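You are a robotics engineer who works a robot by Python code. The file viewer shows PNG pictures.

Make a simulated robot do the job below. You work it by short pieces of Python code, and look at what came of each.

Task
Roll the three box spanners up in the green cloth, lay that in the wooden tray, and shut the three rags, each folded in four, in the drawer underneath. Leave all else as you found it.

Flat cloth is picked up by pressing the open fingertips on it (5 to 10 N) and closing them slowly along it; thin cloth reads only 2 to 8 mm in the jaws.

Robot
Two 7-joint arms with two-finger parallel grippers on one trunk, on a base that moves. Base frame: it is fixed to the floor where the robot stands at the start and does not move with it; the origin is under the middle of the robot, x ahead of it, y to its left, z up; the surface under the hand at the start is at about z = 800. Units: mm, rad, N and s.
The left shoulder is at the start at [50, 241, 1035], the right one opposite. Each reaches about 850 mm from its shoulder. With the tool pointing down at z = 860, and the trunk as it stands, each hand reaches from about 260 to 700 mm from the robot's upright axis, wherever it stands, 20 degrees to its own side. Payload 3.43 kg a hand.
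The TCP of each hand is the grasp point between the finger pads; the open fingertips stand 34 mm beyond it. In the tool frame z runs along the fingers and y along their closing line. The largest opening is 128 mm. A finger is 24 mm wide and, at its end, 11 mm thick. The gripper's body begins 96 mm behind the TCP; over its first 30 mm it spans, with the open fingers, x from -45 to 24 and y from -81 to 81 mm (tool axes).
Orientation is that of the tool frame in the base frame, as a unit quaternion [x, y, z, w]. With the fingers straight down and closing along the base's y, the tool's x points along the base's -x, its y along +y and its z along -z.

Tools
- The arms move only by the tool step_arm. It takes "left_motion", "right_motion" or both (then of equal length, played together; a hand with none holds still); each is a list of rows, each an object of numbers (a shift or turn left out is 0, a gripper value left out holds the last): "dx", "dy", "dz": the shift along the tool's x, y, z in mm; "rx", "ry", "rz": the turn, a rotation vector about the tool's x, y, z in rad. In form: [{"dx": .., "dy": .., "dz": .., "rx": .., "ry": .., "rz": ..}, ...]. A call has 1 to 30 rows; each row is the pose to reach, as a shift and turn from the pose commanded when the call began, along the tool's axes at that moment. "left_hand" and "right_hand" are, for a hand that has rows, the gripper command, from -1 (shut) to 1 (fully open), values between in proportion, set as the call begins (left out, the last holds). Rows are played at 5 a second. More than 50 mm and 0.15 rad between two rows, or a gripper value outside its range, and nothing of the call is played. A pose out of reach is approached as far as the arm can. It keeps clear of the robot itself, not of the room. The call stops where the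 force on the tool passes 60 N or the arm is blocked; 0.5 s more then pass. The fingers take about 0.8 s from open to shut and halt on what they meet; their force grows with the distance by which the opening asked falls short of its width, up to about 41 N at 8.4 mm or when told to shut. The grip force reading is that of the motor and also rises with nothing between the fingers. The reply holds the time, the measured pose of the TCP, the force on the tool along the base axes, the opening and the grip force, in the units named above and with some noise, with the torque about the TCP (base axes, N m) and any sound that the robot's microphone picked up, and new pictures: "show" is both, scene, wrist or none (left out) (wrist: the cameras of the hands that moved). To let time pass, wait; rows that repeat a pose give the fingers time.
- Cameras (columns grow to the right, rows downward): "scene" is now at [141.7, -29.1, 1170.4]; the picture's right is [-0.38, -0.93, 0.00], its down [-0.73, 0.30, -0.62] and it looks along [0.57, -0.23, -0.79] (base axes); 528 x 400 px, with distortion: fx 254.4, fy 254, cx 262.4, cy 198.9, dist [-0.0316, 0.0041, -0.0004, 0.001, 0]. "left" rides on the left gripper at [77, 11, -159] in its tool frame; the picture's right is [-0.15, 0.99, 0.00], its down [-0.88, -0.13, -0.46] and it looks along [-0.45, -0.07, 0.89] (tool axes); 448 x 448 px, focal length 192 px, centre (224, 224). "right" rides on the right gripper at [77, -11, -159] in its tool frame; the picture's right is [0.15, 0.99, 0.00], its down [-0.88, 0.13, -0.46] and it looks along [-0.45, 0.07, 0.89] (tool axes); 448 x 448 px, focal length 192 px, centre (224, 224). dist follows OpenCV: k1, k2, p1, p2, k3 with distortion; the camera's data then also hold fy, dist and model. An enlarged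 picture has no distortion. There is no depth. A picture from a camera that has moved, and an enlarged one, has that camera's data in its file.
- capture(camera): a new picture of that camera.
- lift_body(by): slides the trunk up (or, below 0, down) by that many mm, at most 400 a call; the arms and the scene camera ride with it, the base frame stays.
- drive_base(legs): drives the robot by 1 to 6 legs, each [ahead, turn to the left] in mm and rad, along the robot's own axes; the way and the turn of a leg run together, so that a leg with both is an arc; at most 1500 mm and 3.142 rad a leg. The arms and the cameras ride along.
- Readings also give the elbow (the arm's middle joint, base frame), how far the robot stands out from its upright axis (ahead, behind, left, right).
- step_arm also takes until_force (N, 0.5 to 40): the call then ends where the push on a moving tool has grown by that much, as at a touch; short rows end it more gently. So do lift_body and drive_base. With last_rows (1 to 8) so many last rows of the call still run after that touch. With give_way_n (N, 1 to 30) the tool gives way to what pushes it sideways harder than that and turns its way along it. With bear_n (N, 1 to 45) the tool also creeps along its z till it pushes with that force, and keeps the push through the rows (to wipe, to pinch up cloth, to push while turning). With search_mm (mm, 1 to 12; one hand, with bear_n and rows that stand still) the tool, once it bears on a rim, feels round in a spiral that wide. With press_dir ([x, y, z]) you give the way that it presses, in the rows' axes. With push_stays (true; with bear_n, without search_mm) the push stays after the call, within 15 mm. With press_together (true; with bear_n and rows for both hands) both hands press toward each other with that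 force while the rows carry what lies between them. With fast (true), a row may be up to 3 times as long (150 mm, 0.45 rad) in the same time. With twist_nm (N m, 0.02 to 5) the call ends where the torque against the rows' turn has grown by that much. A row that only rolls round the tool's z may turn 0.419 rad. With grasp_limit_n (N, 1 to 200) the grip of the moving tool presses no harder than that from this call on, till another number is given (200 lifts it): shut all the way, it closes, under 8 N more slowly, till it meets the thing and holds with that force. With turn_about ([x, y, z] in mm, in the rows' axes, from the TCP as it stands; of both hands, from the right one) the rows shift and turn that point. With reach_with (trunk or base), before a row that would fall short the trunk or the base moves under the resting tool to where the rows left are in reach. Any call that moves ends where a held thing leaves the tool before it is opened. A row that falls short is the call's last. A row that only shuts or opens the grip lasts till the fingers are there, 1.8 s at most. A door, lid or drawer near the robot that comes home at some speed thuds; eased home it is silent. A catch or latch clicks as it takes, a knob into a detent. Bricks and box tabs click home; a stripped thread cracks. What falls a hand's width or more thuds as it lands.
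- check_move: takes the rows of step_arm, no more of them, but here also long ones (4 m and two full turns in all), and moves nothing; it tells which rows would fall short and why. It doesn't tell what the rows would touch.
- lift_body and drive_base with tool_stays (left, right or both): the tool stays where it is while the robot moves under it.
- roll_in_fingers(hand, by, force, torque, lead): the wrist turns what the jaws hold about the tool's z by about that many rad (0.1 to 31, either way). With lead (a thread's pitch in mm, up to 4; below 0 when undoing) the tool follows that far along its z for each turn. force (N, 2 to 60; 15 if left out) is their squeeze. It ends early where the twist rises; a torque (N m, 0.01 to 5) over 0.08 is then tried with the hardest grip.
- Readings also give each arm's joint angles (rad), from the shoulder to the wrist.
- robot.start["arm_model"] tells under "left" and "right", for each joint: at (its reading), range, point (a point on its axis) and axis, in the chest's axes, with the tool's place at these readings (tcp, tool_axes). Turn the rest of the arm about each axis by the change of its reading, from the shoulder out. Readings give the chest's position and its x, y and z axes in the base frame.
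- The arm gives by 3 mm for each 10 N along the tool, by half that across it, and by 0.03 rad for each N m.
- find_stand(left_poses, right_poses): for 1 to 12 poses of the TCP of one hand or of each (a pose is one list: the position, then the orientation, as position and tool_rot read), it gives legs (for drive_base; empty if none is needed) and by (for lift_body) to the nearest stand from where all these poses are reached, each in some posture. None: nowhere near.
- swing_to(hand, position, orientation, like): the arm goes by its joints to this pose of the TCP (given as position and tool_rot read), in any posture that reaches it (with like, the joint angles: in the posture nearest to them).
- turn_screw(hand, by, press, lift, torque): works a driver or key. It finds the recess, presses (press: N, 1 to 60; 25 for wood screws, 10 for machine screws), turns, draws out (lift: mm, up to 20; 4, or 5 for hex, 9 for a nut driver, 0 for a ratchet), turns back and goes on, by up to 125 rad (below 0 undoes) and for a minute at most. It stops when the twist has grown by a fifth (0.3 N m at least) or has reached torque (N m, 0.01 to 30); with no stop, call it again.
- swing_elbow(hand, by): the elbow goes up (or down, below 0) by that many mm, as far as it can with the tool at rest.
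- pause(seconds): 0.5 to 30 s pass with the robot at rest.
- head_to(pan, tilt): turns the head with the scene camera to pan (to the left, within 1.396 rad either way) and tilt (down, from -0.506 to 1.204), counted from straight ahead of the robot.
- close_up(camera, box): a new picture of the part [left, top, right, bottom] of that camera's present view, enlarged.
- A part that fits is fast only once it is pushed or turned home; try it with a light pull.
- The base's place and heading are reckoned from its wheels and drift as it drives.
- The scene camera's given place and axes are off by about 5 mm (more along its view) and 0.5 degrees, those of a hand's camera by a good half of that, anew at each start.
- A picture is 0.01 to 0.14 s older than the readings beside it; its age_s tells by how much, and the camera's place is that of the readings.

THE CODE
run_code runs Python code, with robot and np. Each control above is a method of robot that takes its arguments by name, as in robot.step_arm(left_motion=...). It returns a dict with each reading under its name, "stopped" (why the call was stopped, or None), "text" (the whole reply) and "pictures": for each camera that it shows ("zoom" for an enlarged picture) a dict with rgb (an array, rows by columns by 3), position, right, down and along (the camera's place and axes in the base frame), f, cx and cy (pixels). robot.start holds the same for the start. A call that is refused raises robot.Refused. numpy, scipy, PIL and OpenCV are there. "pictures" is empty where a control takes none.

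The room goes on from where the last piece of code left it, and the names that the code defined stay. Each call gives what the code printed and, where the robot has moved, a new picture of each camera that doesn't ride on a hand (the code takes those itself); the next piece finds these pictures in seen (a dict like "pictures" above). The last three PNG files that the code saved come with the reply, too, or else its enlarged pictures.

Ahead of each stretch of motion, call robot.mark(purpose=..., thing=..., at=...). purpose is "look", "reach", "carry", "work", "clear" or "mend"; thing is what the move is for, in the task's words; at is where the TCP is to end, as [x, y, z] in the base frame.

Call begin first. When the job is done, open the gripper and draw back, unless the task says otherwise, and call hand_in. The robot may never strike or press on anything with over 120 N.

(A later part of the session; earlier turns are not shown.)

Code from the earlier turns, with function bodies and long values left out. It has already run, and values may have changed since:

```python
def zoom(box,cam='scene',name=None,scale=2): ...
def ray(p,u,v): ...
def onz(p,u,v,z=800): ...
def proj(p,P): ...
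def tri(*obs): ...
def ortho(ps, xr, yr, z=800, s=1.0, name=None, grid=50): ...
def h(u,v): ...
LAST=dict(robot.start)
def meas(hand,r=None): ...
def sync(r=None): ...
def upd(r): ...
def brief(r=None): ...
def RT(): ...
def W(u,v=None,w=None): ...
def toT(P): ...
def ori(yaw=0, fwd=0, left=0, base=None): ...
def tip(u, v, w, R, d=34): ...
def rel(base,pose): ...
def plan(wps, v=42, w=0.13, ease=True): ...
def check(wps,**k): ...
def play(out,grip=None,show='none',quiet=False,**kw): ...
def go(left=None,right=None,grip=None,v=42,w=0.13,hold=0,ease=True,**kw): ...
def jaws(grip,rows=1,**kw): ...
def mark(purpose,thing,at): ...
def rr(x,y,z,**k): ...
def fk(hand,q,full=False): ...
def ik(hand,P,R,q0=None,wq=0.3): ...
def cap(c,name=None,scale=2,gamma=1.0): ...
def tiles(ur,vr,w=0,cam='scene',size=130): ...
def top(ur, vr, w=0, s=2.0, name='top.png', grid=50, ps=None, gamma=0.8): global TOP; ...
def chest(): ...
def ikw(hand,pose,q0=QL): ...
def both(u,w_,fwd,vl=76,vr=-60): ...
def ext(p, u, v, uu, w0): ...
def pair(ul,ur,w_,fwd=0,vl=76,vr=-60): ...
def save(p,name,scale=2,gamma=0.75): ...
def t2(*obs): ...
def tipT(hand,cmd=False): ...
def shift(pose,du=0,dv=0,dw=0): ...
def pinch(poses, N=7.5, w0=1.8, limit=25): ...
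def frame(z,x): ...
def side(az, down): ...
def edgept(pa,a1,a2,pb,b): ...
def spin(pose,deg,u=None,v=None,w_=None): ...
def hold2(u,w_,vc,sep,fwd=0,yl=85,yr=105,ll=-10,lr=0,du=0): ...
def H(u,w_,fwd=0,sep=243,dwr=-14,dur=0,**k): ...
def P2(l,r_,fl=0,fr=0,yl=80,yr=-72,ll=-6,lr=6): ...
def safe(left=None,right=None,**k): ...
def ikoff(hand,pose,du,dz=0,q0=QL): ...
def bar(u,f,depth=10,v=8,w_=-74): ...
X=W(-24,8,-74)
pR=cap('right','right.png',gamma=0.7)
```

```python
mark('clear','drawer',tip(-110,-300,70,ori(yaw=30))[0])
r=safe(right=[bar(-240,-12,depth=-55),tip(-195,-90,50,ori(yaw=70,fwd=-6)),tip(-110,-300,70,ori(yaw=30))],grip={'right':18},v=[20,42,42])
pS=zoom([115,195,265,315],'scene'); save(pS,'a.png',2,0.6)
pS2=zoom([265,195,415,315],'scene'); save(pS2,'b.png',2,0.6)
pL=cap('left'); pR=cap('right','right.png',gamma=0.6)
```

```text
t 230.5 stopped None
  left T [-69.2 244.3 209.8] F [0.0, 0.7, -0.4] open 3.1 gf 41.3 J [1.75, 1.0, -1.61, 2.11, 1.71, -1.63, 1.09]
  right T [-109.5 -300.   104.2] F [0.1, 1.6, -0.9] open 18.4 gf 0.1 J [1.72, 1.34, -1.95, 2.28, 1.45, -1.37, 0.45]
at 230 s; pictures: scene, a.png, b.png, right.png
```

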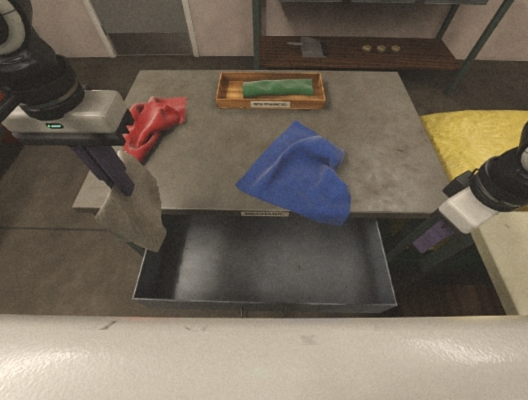

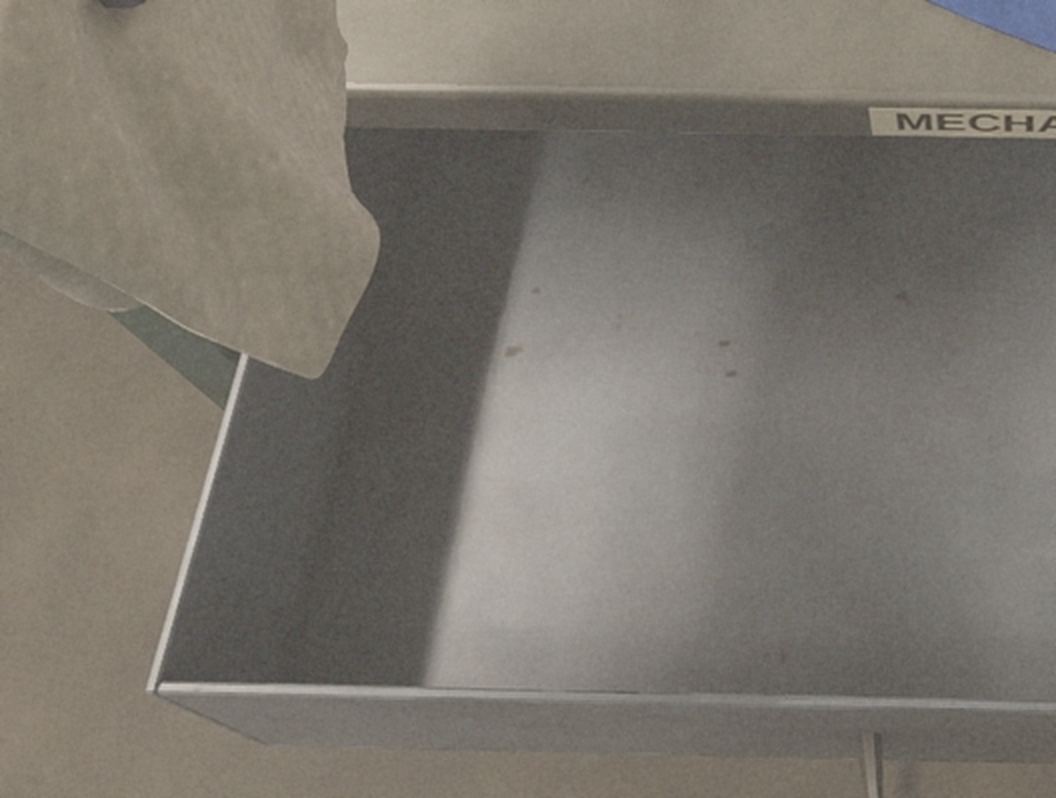

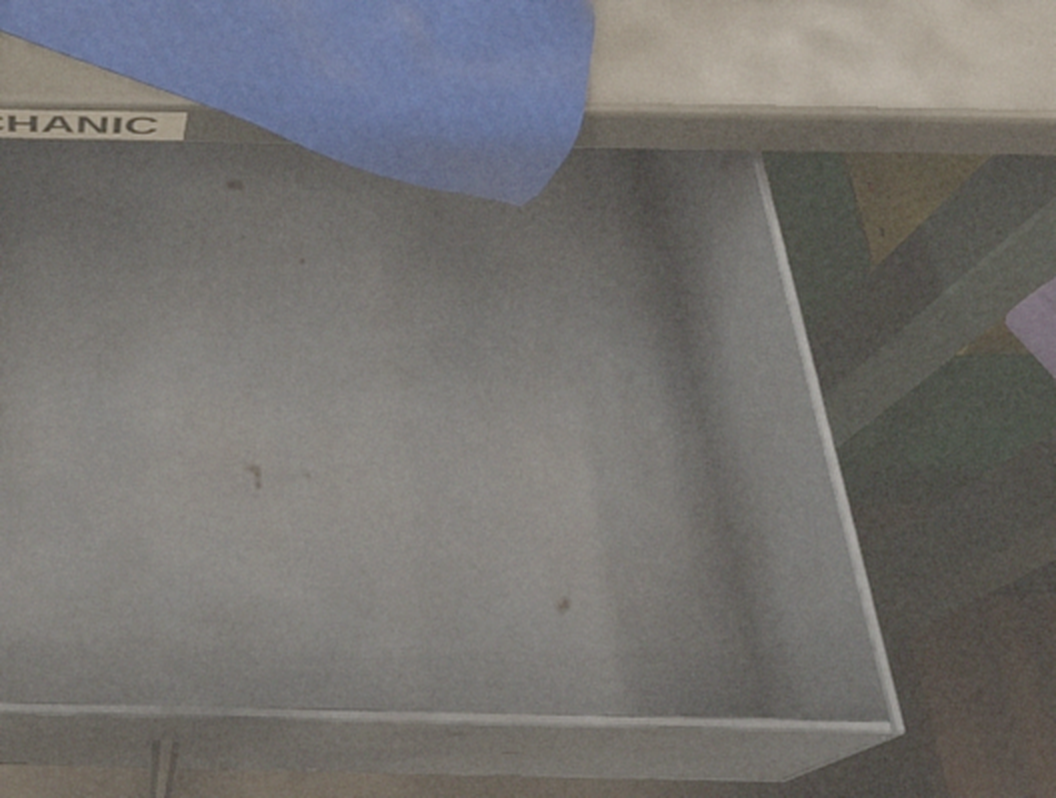

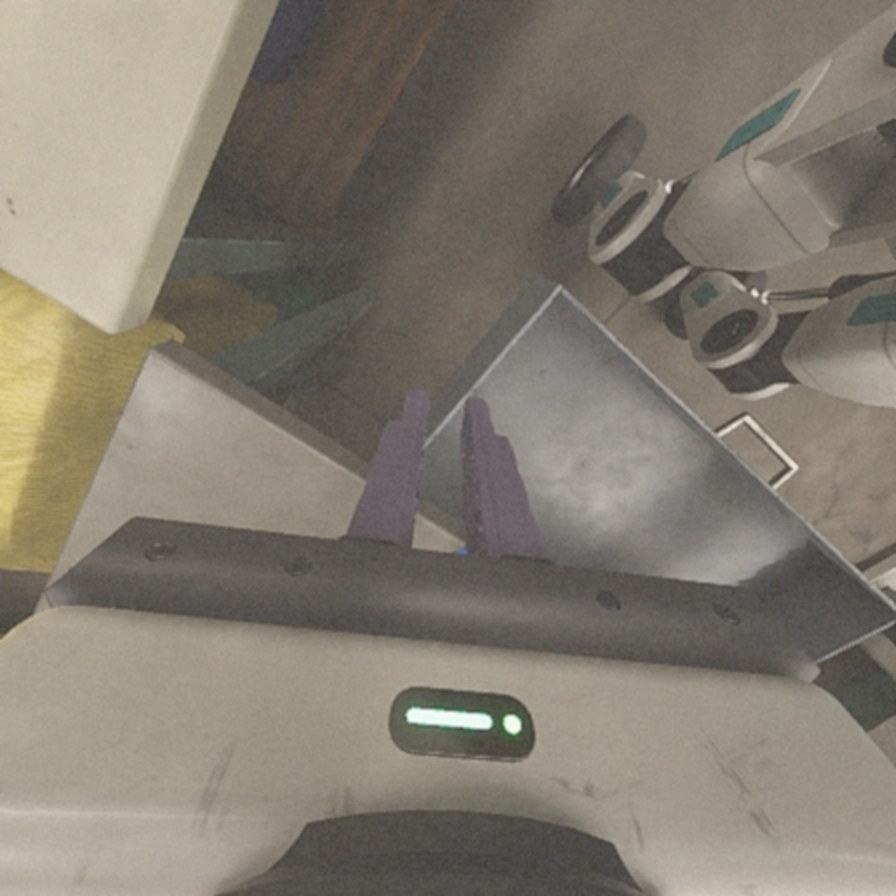

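```python
import inspect
print('FL rim', t2((pS,153,688),(pR,895,622),(pL,474,166)))
print('FR rim', t2((pS2,897,728),(pR,560,287)))
print('speck', t2((pS2,563,605),(pR,543,372)))
print(tipT('left'),tipT('right'))
```

```text
FL rim (array([-199.8,  285.3,  -34.5]), array([ 4.6, 10. ,  7.8]))
FR rim (array([-201.2, -269.7,  -35.7]), array([0.6, 0.6]))
speck (array([-142.7, -199.8, -129.4]), array([0.4, 0.4]))
[-69.3 244.5 175.8] [-109.5 -299.8   70.2]
at 230 s; pictures: none, as the robot has not moved
```

```python
print('FL rim', t2((pS,153,688),(pL,474,166)))
print('bottoms', toT(onz(pS,*h(265,742),800-129.4)), toT(onz(pS2,*h(785,780),800-129.4)))
print('FL on z',toT(onz(pS,*h(153,688),800-35)))
p=cap('scene','s.png'); pl=cap('left','l.png')
print(toT(p['position']))
top((-260,120),(-330,330),w=-129.4,s=1.5,name='t.png',ps=p)
```

```text
FL rim (array([-205. ,  285.8,  -38.4]), array([3.8, 3.8]))
bottoms [-203.3  281.4 -129.4] [-202.1 -270.5 -129.4]
FL on z [-202.8  281.5  -35. ]
[-303.5    6.   523.7]
at 230 s; pictures: s.png, l.png, t.png
```

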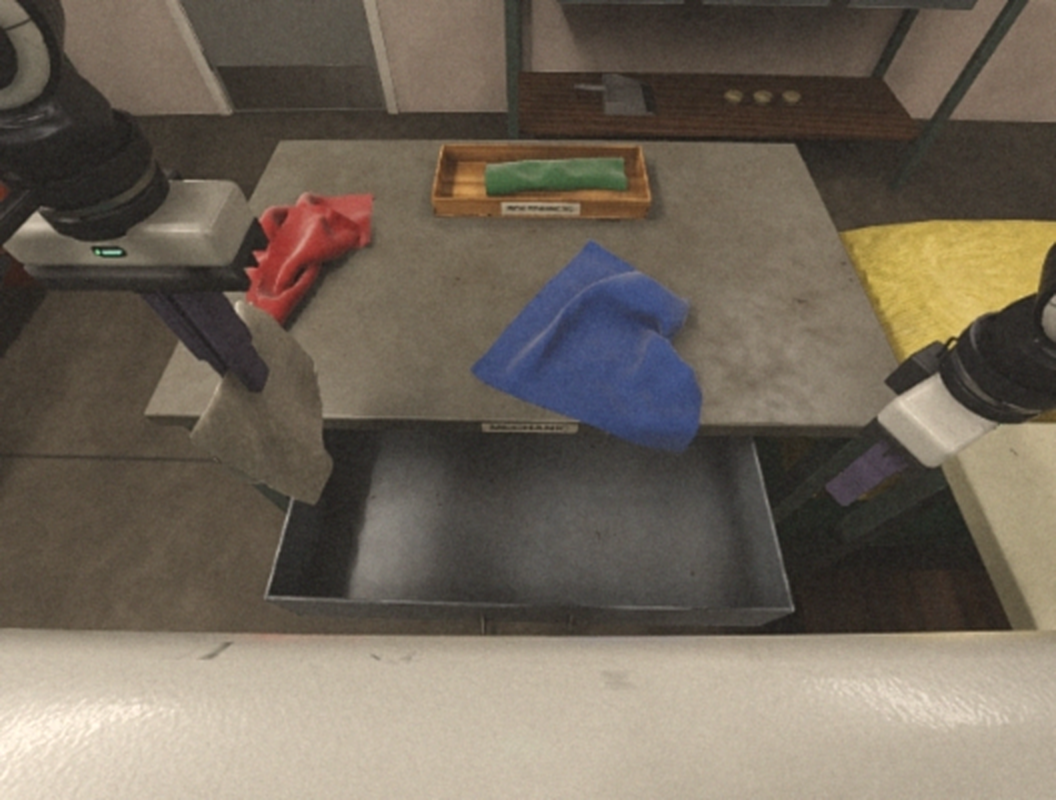

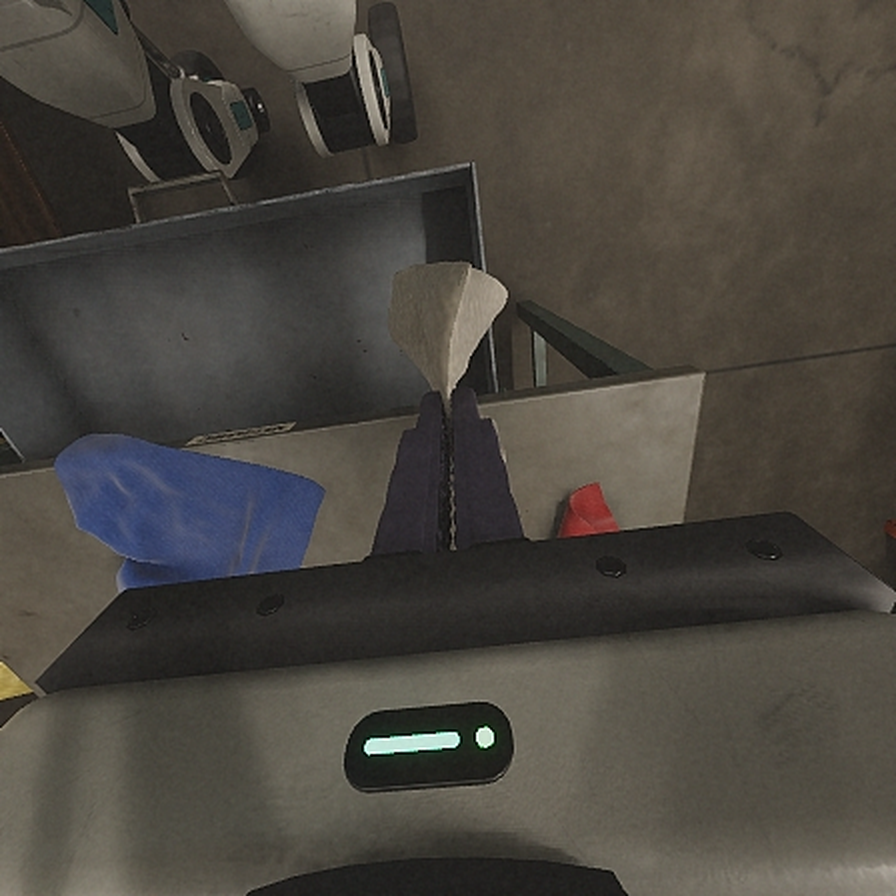

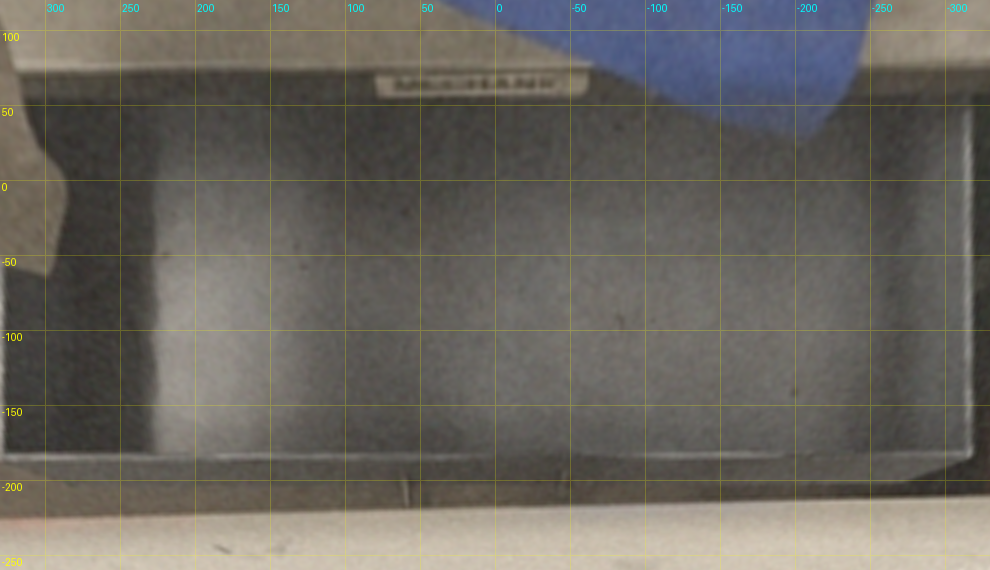

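```python
zs=zoom([70,140,200,270],'scene','a.png'); zl=zoom([170,110,280,220],'left','b.png'); zr=cap('right','c.png')
```

```text
at 230 s; pictures: a.png, b.png, c.png
```

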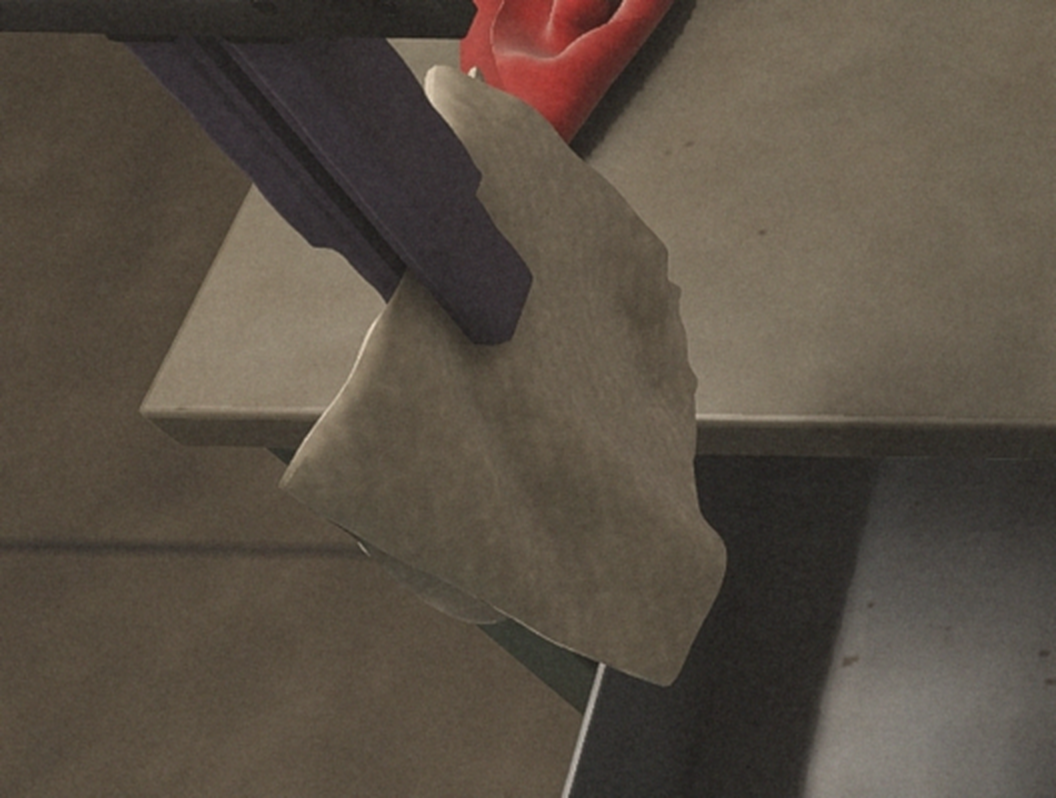

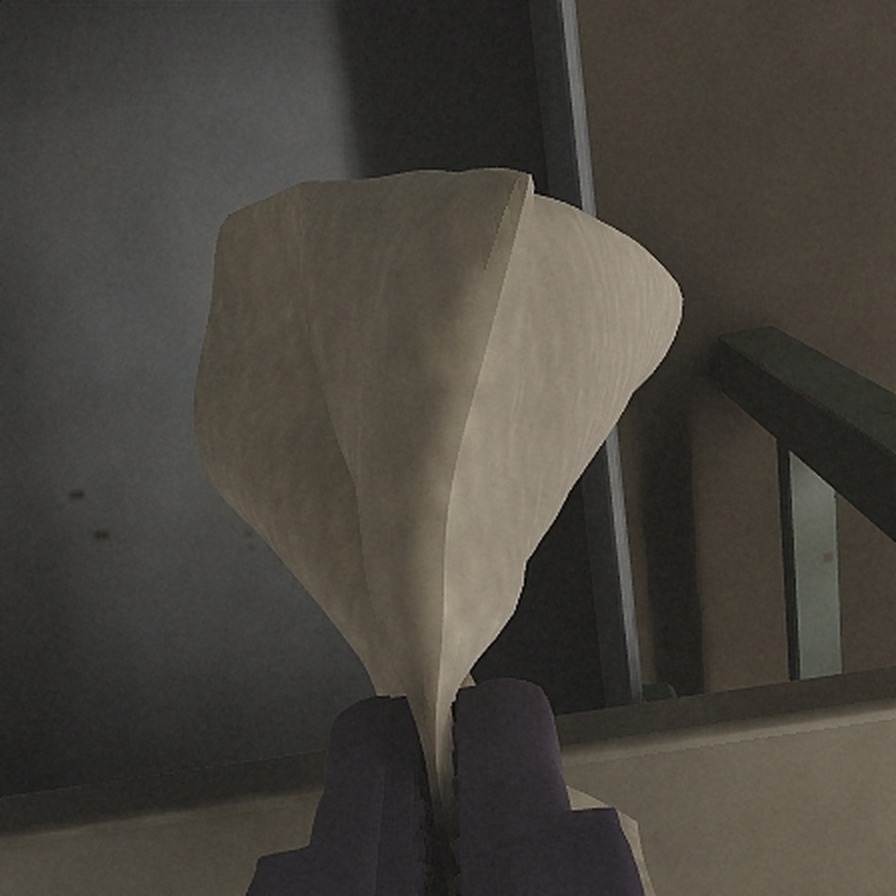

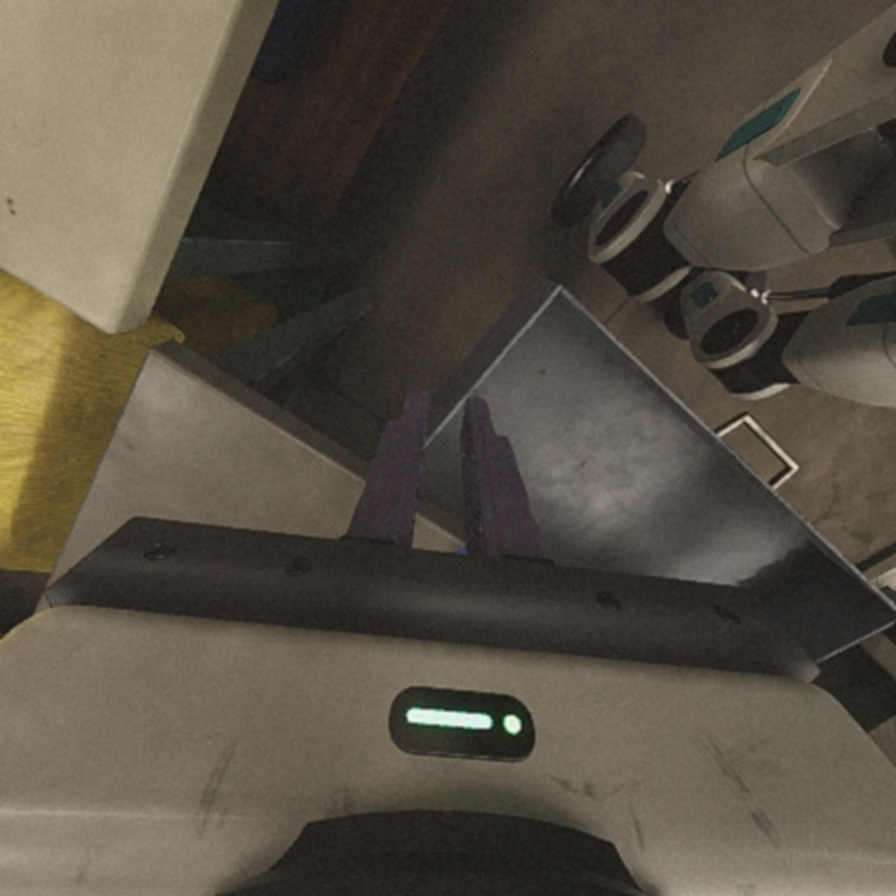

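```python
print('crease near',t2((zs,281,487),(zl,528,176)))
print('right half near corner',t2((zs,668,686),(zl,228,216)))
print('right half bulge',t2((zs,726,555),(zl,195,420)))
print('left half near corner',t2((zs,485,625),(zl,680,300)))
def atv(p,u,v,vv):
    o=toT(p['position']); q=toT(onz(p,*h(u,v),800)); d=q-o; return o+d*(vv-o[1])/d[1]
for nm,(a,b) in dict(creasefar=(440,68),far1=(665,250),far2=(695,385)).items(): print(nm,atv(zs,a,b,244).round(0),atv(zs,a,b,230).round(0))
```

```text
crease near (array([-137.8,  261.4,  194.6]), array([3.3, 3.3]))
right half near corner (array([-135.2,  215. ,   58.1]), array([2.4, 2.4]))
right half bulge (array([-99.9, 202. ,  72.9]), array([6.3, 6.3]))
left half near corner (array([-105. ,  298. ,   28.6]), array([3.8, 3.8]))
creasefar [-24. 244. 223.] [-40. 230. 241.]
far1 [ 20. 244.  84.] [  1. 230. 110.]
far2 [ -6. 244.  34.] [-24. 230.  63.]
at 230 s; pictures: none, as the robot has not moved
```

```python
L=lambda v,w,t,u=-102: tip(u,v,w,ori(yaw=0,left=t))
path=[L(215,110,15),L(212,50,30),L(232,-5,38),L(225,-30,40),L(185,-45,42),L(150,-85,45),L(132,-122,45)]
print(check({'left':path}))
q=LAST['left_joints'] if 'left_joints' in LAST else None
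print([k for k in LAST if 'left' in k])
```

```text
every row is in reach
['left_position', 'left_tool_rot', 'left_contact_force', 'left_moment', 'left_opening', 'left_gripper_force', 'left_joint angles', 'left_elbow', 'trunk travel left (down, up)', "left joints allow a turn about the tool's z of", 'left_mean force', 'left hand out of reach, approached as far as the arm can']
at 230 s; pictures: scene
```

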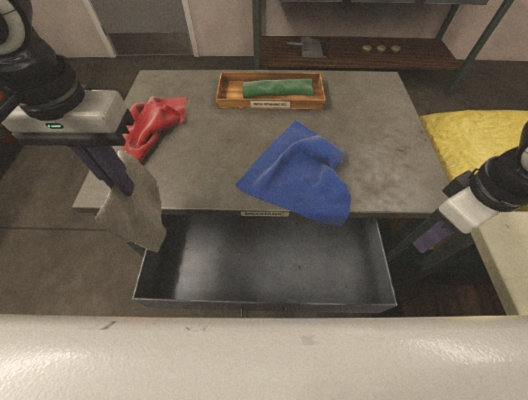

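```python
mark('carry','white rag',L(132,-122,45)[0])
r=safe(left=[L(215,110,15),L(208,50,30),L(222,0,38)],v=26,w=0.1)
zs=zoom([110,190,250,320],'scene','a.png'); zl=zoom([150,100,300,250],'left','b.png')
```

```text
t 232.7 stopped None
  left T [-102.4  201.5   26.8] F [-1.0, 0.9, 0.0] open 3.1 gf 40.8 J [1.5, 0.27, -2.1, 1.86, 1.37, -1.73, 1.64]
  right T [-109.6 -299.7  104.4] F [0.7, 1.8, -0.4] open 18.4 gf 0.0 J [1.73, 1.34, -1.94, 2.28, 1.45, -1.38, 0.45]
at 233 s; pictures: scene, a.png, b.png
```

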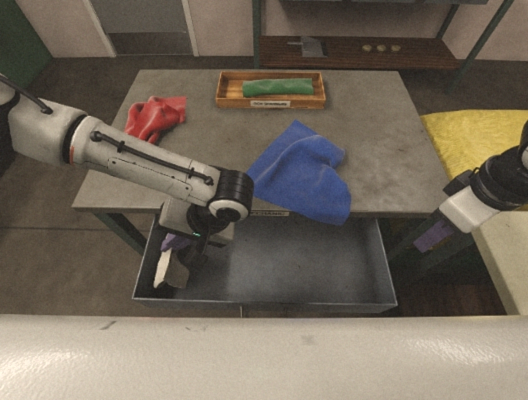

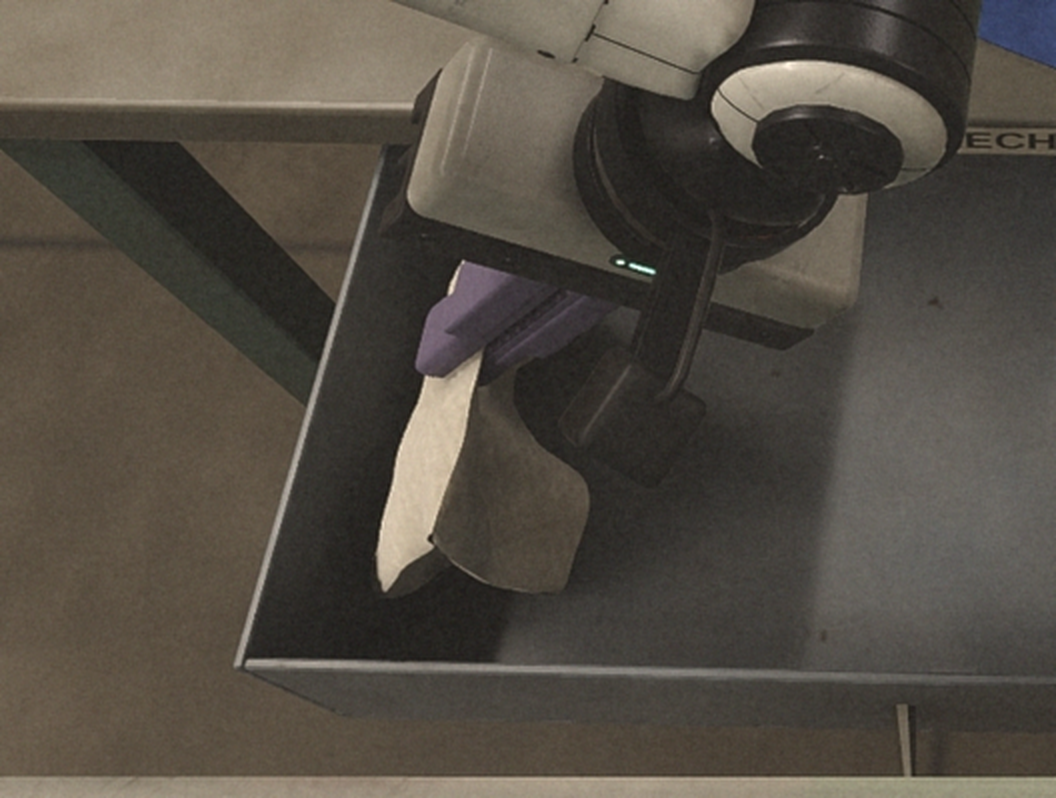

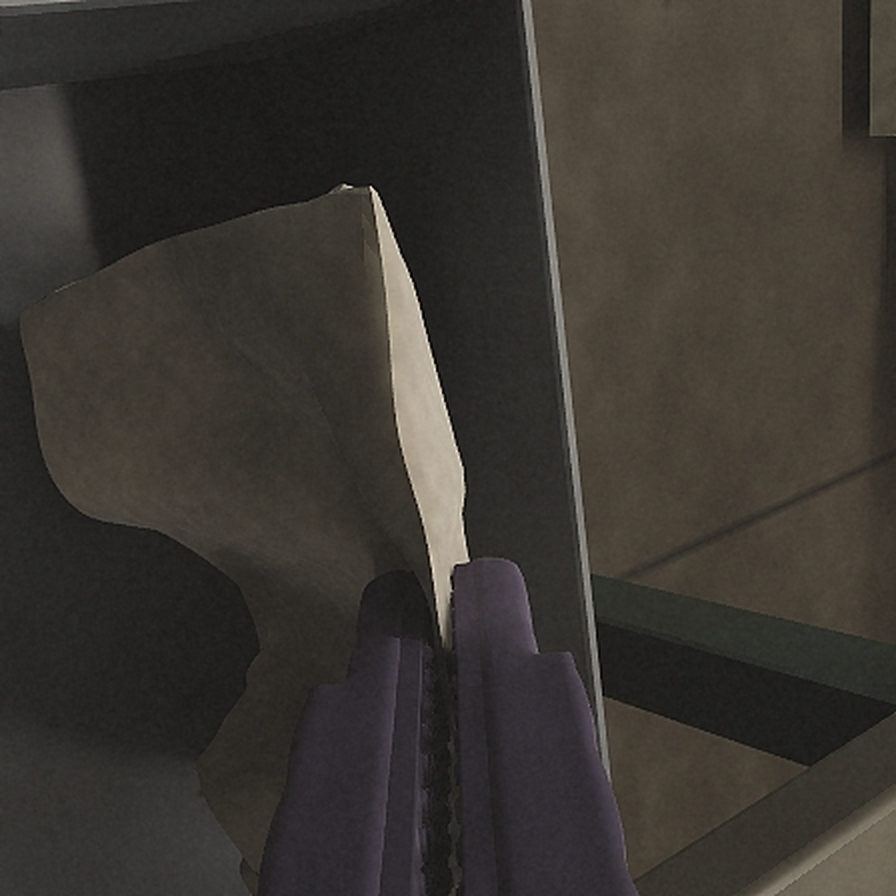

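```python
print('crease near',t2((zs,432,540),(zl,370,188)))
print('right half near corner',t2((zs,562,592),(zl,22,318)))
print('right half bulge',t2((zs,588,490),(zl,62,500)))
print('left half near corner',t2((zs,386,594),(zl,342,184)))
zr=cap('right','c.png',gamma=0.6)
```

```text
crease near (array([-176.7,  199.2,   32.3]), array([0.2, 0.2]))
right half near corner (array([-161.6,  195.7,  -98.6]), array([0.8, 0.8]))
right half bulge (array([-128.9,  184.7,  -72.6]), array([0.5, 0.5]))
left half near corner (array([-177.6,  238.2,  -34.4]), array([1.4, 1.4]))
at 233 s; pictures: c.png
```

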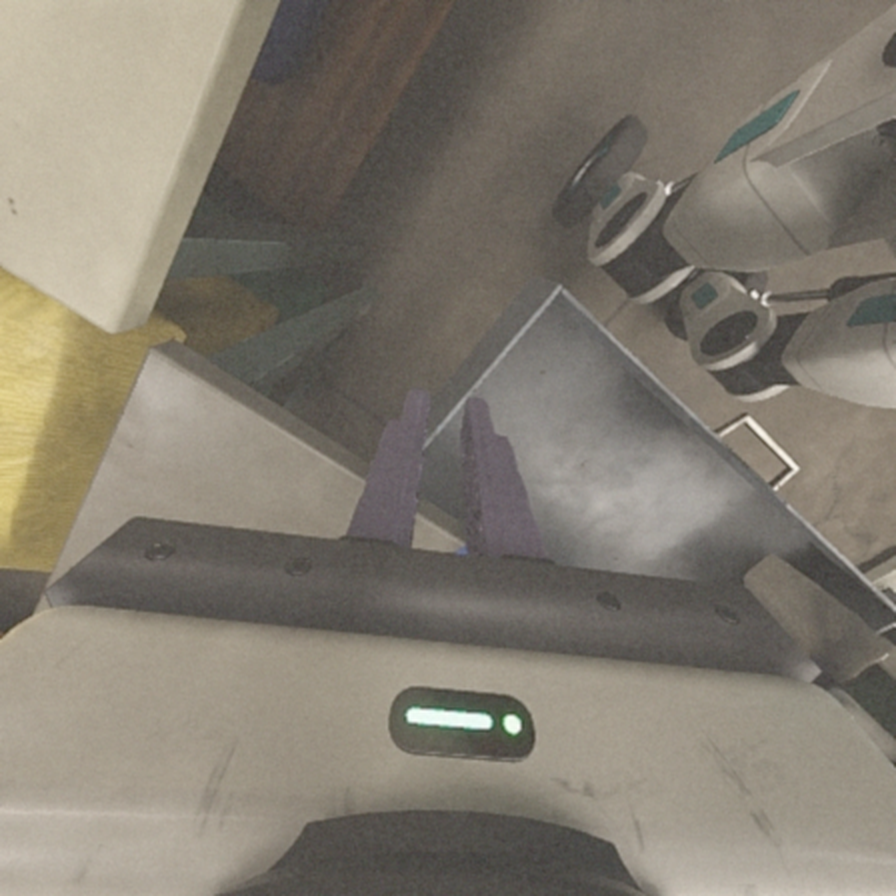

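```python
L=lambda v,w,t,u=-97: tip(u,v,w,ori(yaw=0,left=t))
mark('carry','white rag',L(128,-118,45)[0])
r=safe(left=[L(250,-18,38),L(244,-31,39),L(205,-41,41),L(170,-66,43),L(145,-94,45),L(130,-116,45)],v=16,w=0.08)
zs=zoom([120,200,260,320],'scene','a.png',); zl=zoom([100,80,340,320],'left','b.png')
```

```text
t 236.6 stopped None
  left T [-97.2 106.4 -91.9] F [-1.7, -0.9, 1.2] open 3.1 gf 40.4 J [1.13, -0.18, -2.18, 1.14, 1.28, -1.72, 1.52]
  right T [-109.6 -299.7  104.1] F [1.2, 1.1, 0.2] open 18.4 gf 0.0 J [1.72, 1.33, -1.95, 2.28, 1.44, -1.37, 0.45]
at 237 s; pictures: scene, a.png, b.png
```

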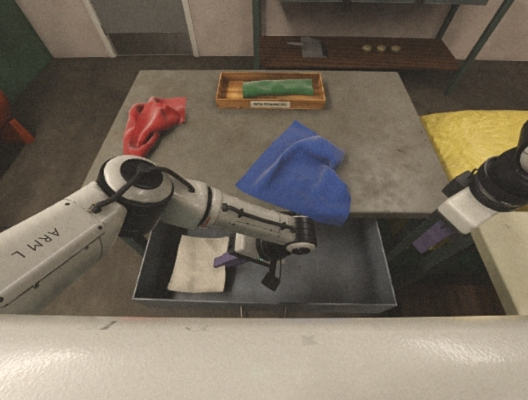

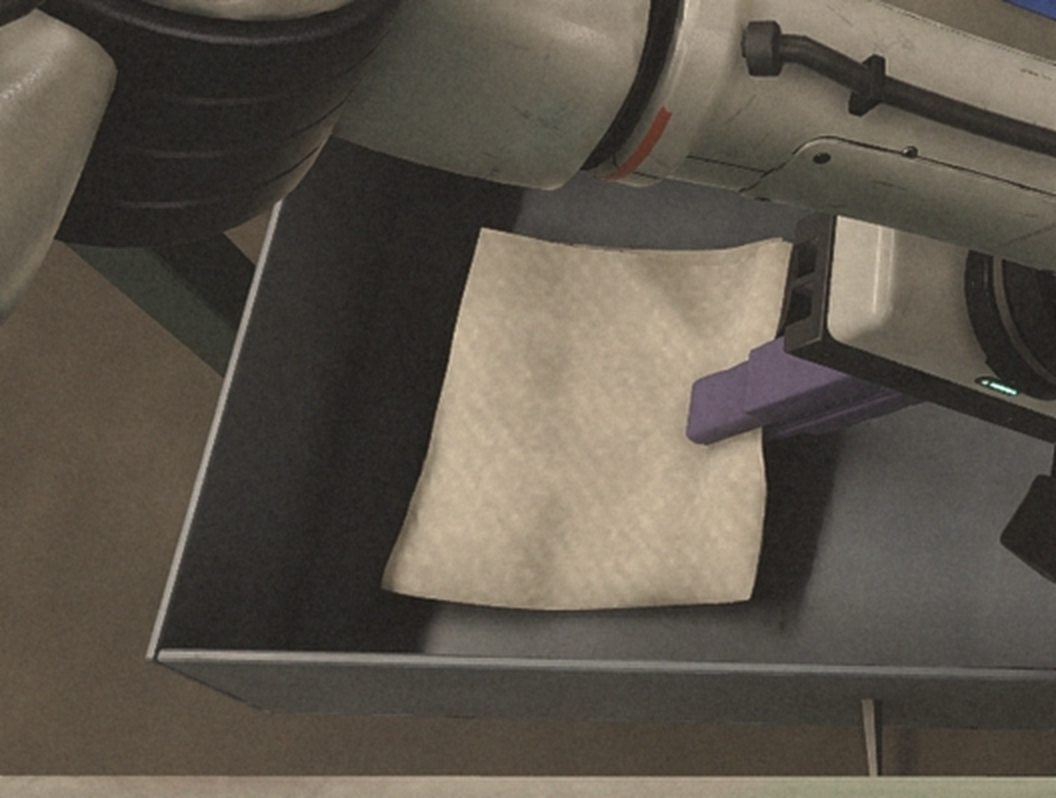

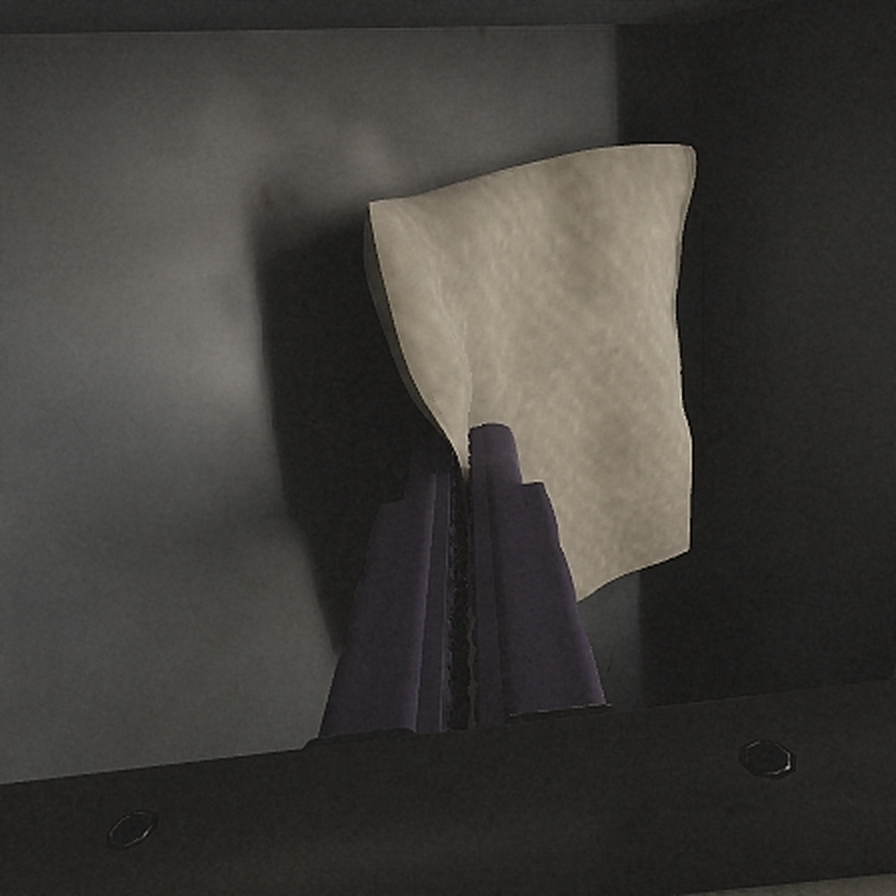

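```python
hov=tip(55,75,70,ori(yaw=19))
print(check({'left':[L(126,-113,45),L(85,-106,47),L(68,-70,40),tip(-75,70,30,ori(yaw=8,left=20)),hov]}))
mark('clear','white rag',L(85,-106,47)[0])
r=play({'left':[L(129,-114,45),L(128,-113,45),L(126,-112,45)]},{'left':15},quiet=True)
r=go(left=[L(88,-107,47),L(70,-75,42)],v=14,quiet=True)
zl=zoom([120,80,400,360],'left','b.png')
mark('reach','blue rag',hov[0])
r=go(left=[tip(-80,70,35,ori(yaw=8,left=20)),hov],grip={'left':24})
zs=zoom([120,200,260,320],'scene','a.png',)
```

```text
left hand would fall short: row 2 (row 2: the arm would meet the robot's body; short by 22.0 mm and 0.0 rad; another posture of the arm reaches the last pose; with reach_with the robot looks for a place from which the rows are in reach)
!! off left 40.8 0.085
t: 239.3
left_position: [363.3, -115.8, 715.2]
left_tool_rot: [0.045, 0.916, 0.397, 0.021]
left_contact_force: [-1.2, 1.2, 0.4]
left_moment: [-0.21, -0.24, -0.2]
left_opening: 15.3
left_gripper_force: 0.1
left_joint angles: [0.878, -0.239, -1.801, 0.942, 0.843, -1.974, 1.356]
left_elbow: [297.0, -18.0, 1003.0]
left hand out of reach, approached as far as the arm can: row 4 (row 4: the arm would meet the robot's body; short by 9.0 mm and 0.0 rad)
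right_position: [313.8, -480.7, 904.0]
right_tool_rot: [-0.209, 0.978, 0.001, 0.001]
right_contact_force: [1.1, 1.1, -0.6]
right_moment: [-0.32, 0.05, -0.02]
right_opening: 18.4
right_gripper_force: 0.0
right_joint angles: [1.721, 1.333, -1.95, 2.278, 1.445, -1.37, 0.452]
right_elbow: [110.0, -693.0, 1202.0]
left joints allow a turn about the tool's z of: [0.0, -1.571]
trunk travel left (down, up): [-367.0, 34.0]
robot x, y, heading: [13.6, -146.1, -0.08]
stands out: [390.0, 280.0, 300.0, 600.0]
chest position: [11.0, -145.7, 1195.4]
chest axes: [[0.997, -0.078, 0.0], [0.078, 0.997, 0.0003], [0.0, -0.0003, 1.0]]
head pan, tilt: [0.0, 1.002]
t 241.6 stopped None
  left T [ 55.7  75.4 103.5] F [-0.7, 1.5, 0.2] open 24.1 gf 0.1 J [1.43, 0.31, -1.54, 1.4, 1.45, -1.54, 1.4]
  right T [-109.6 -299.8  104. ] F [1.4, 1.6, 0.4] open 18.4 gf 0.1 J [1.72, 1.34, -1.95, 2.28, 1.45, -1.37, 0.45]
at 242 s; pictures: scene, b.png, a.png
```

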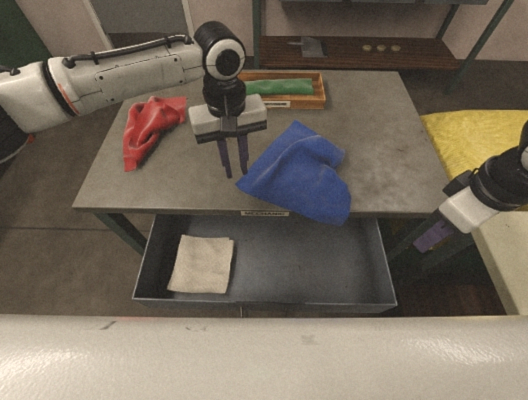

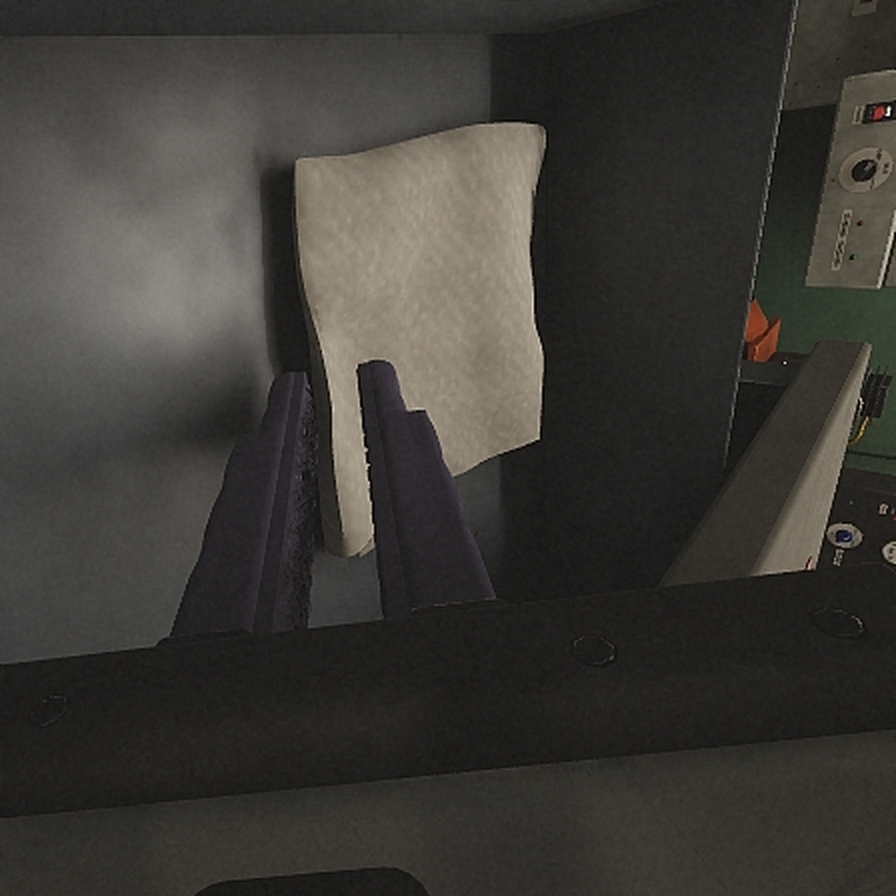

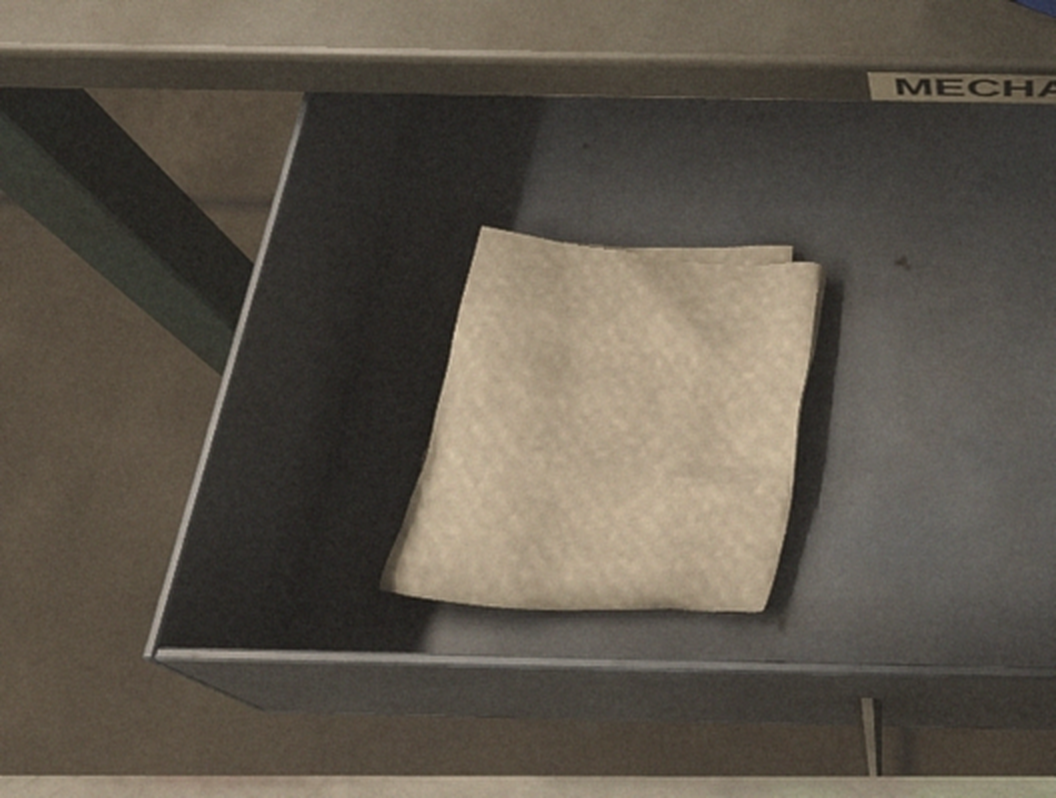

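```python
for q in [(482,228),(822,265),(765,610),(383,588)]: print(toT(onz(zs,*h(*q),800-124)).round(0))
top((-60,350),(-260,130),w=1,s=2,name='t.png')
zb=zoom([290,170,370,240],'scene','a.png'); zl=cap('left','b.png')
```

```text
[ -13.  237. -124.]
[ -27.   91. -124.]
[-166.  101. -124.]
[-161.  245. -124.]
at 242 s; pictures: t.png, a.png, b.png
```

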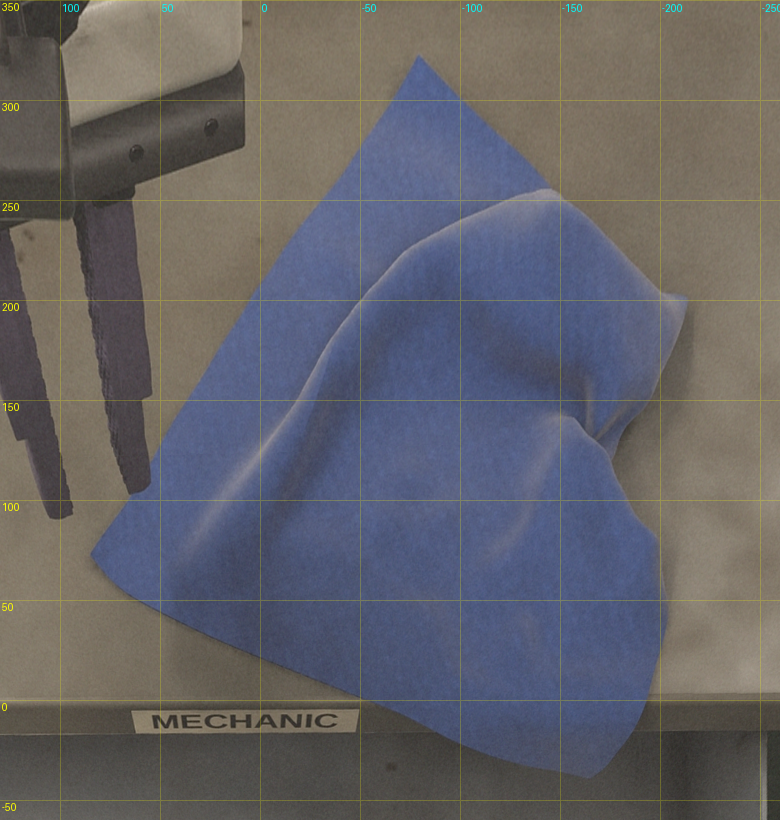

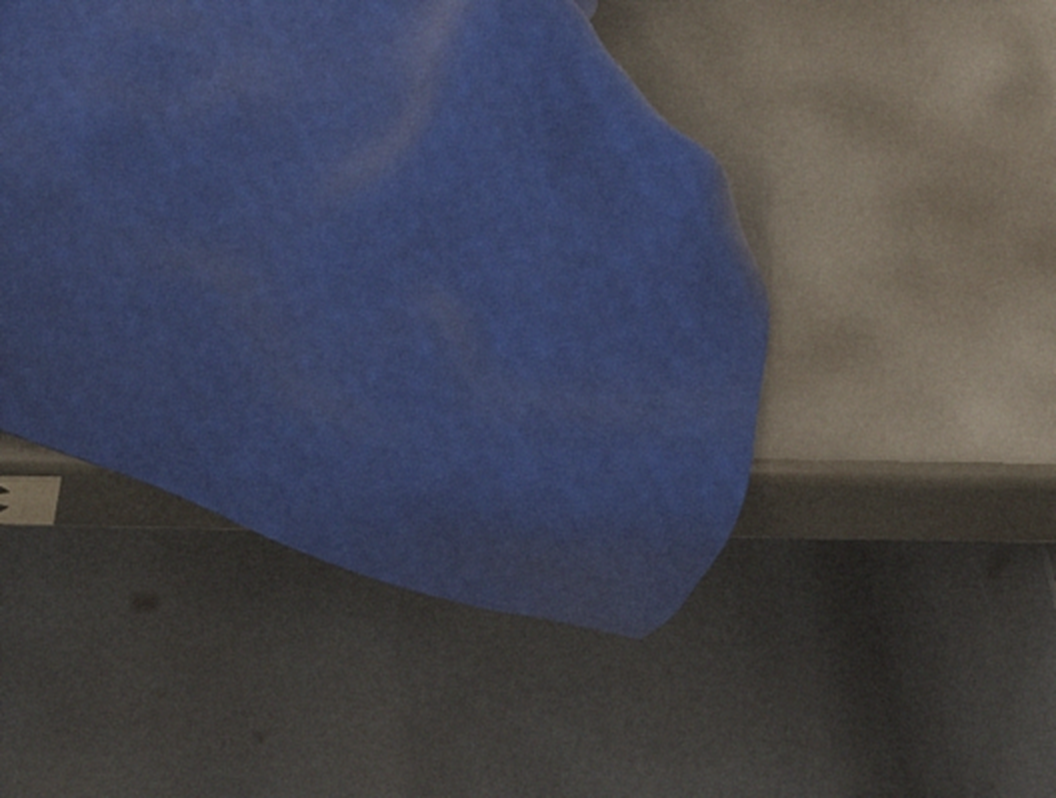

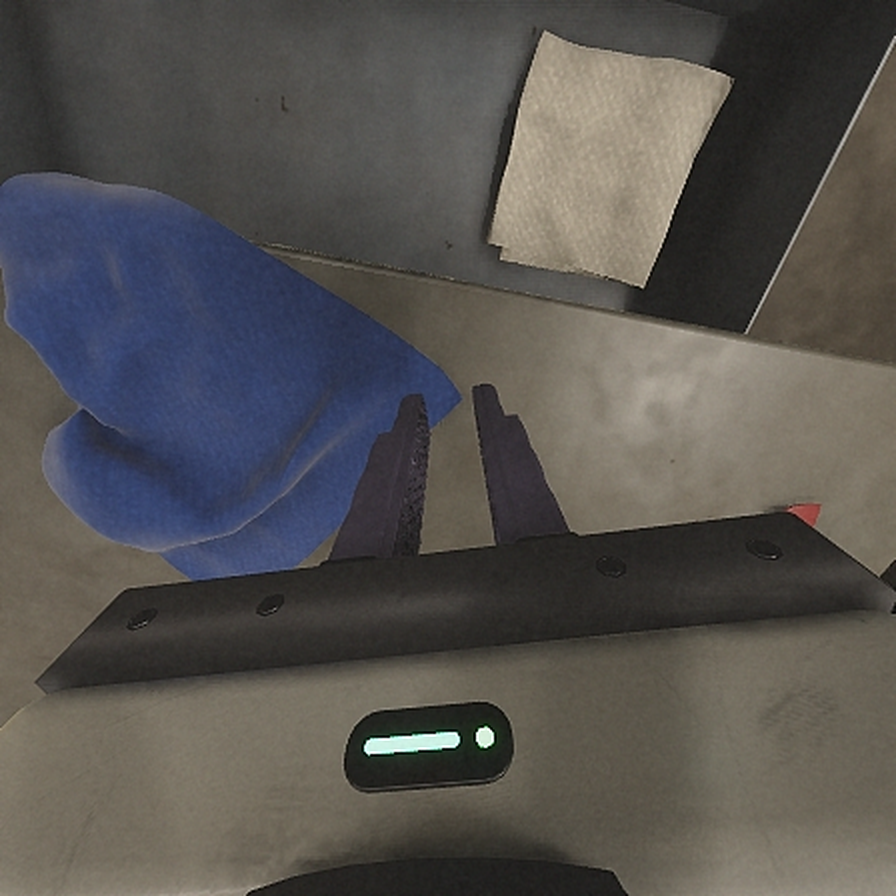

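```python
zl=zoom([190,160,270,240],'left','b.png'); zs=zoom([220,165,280,210],'scene','a.png')
```

```text
at 242 s; pictures: b.png, a.png
```

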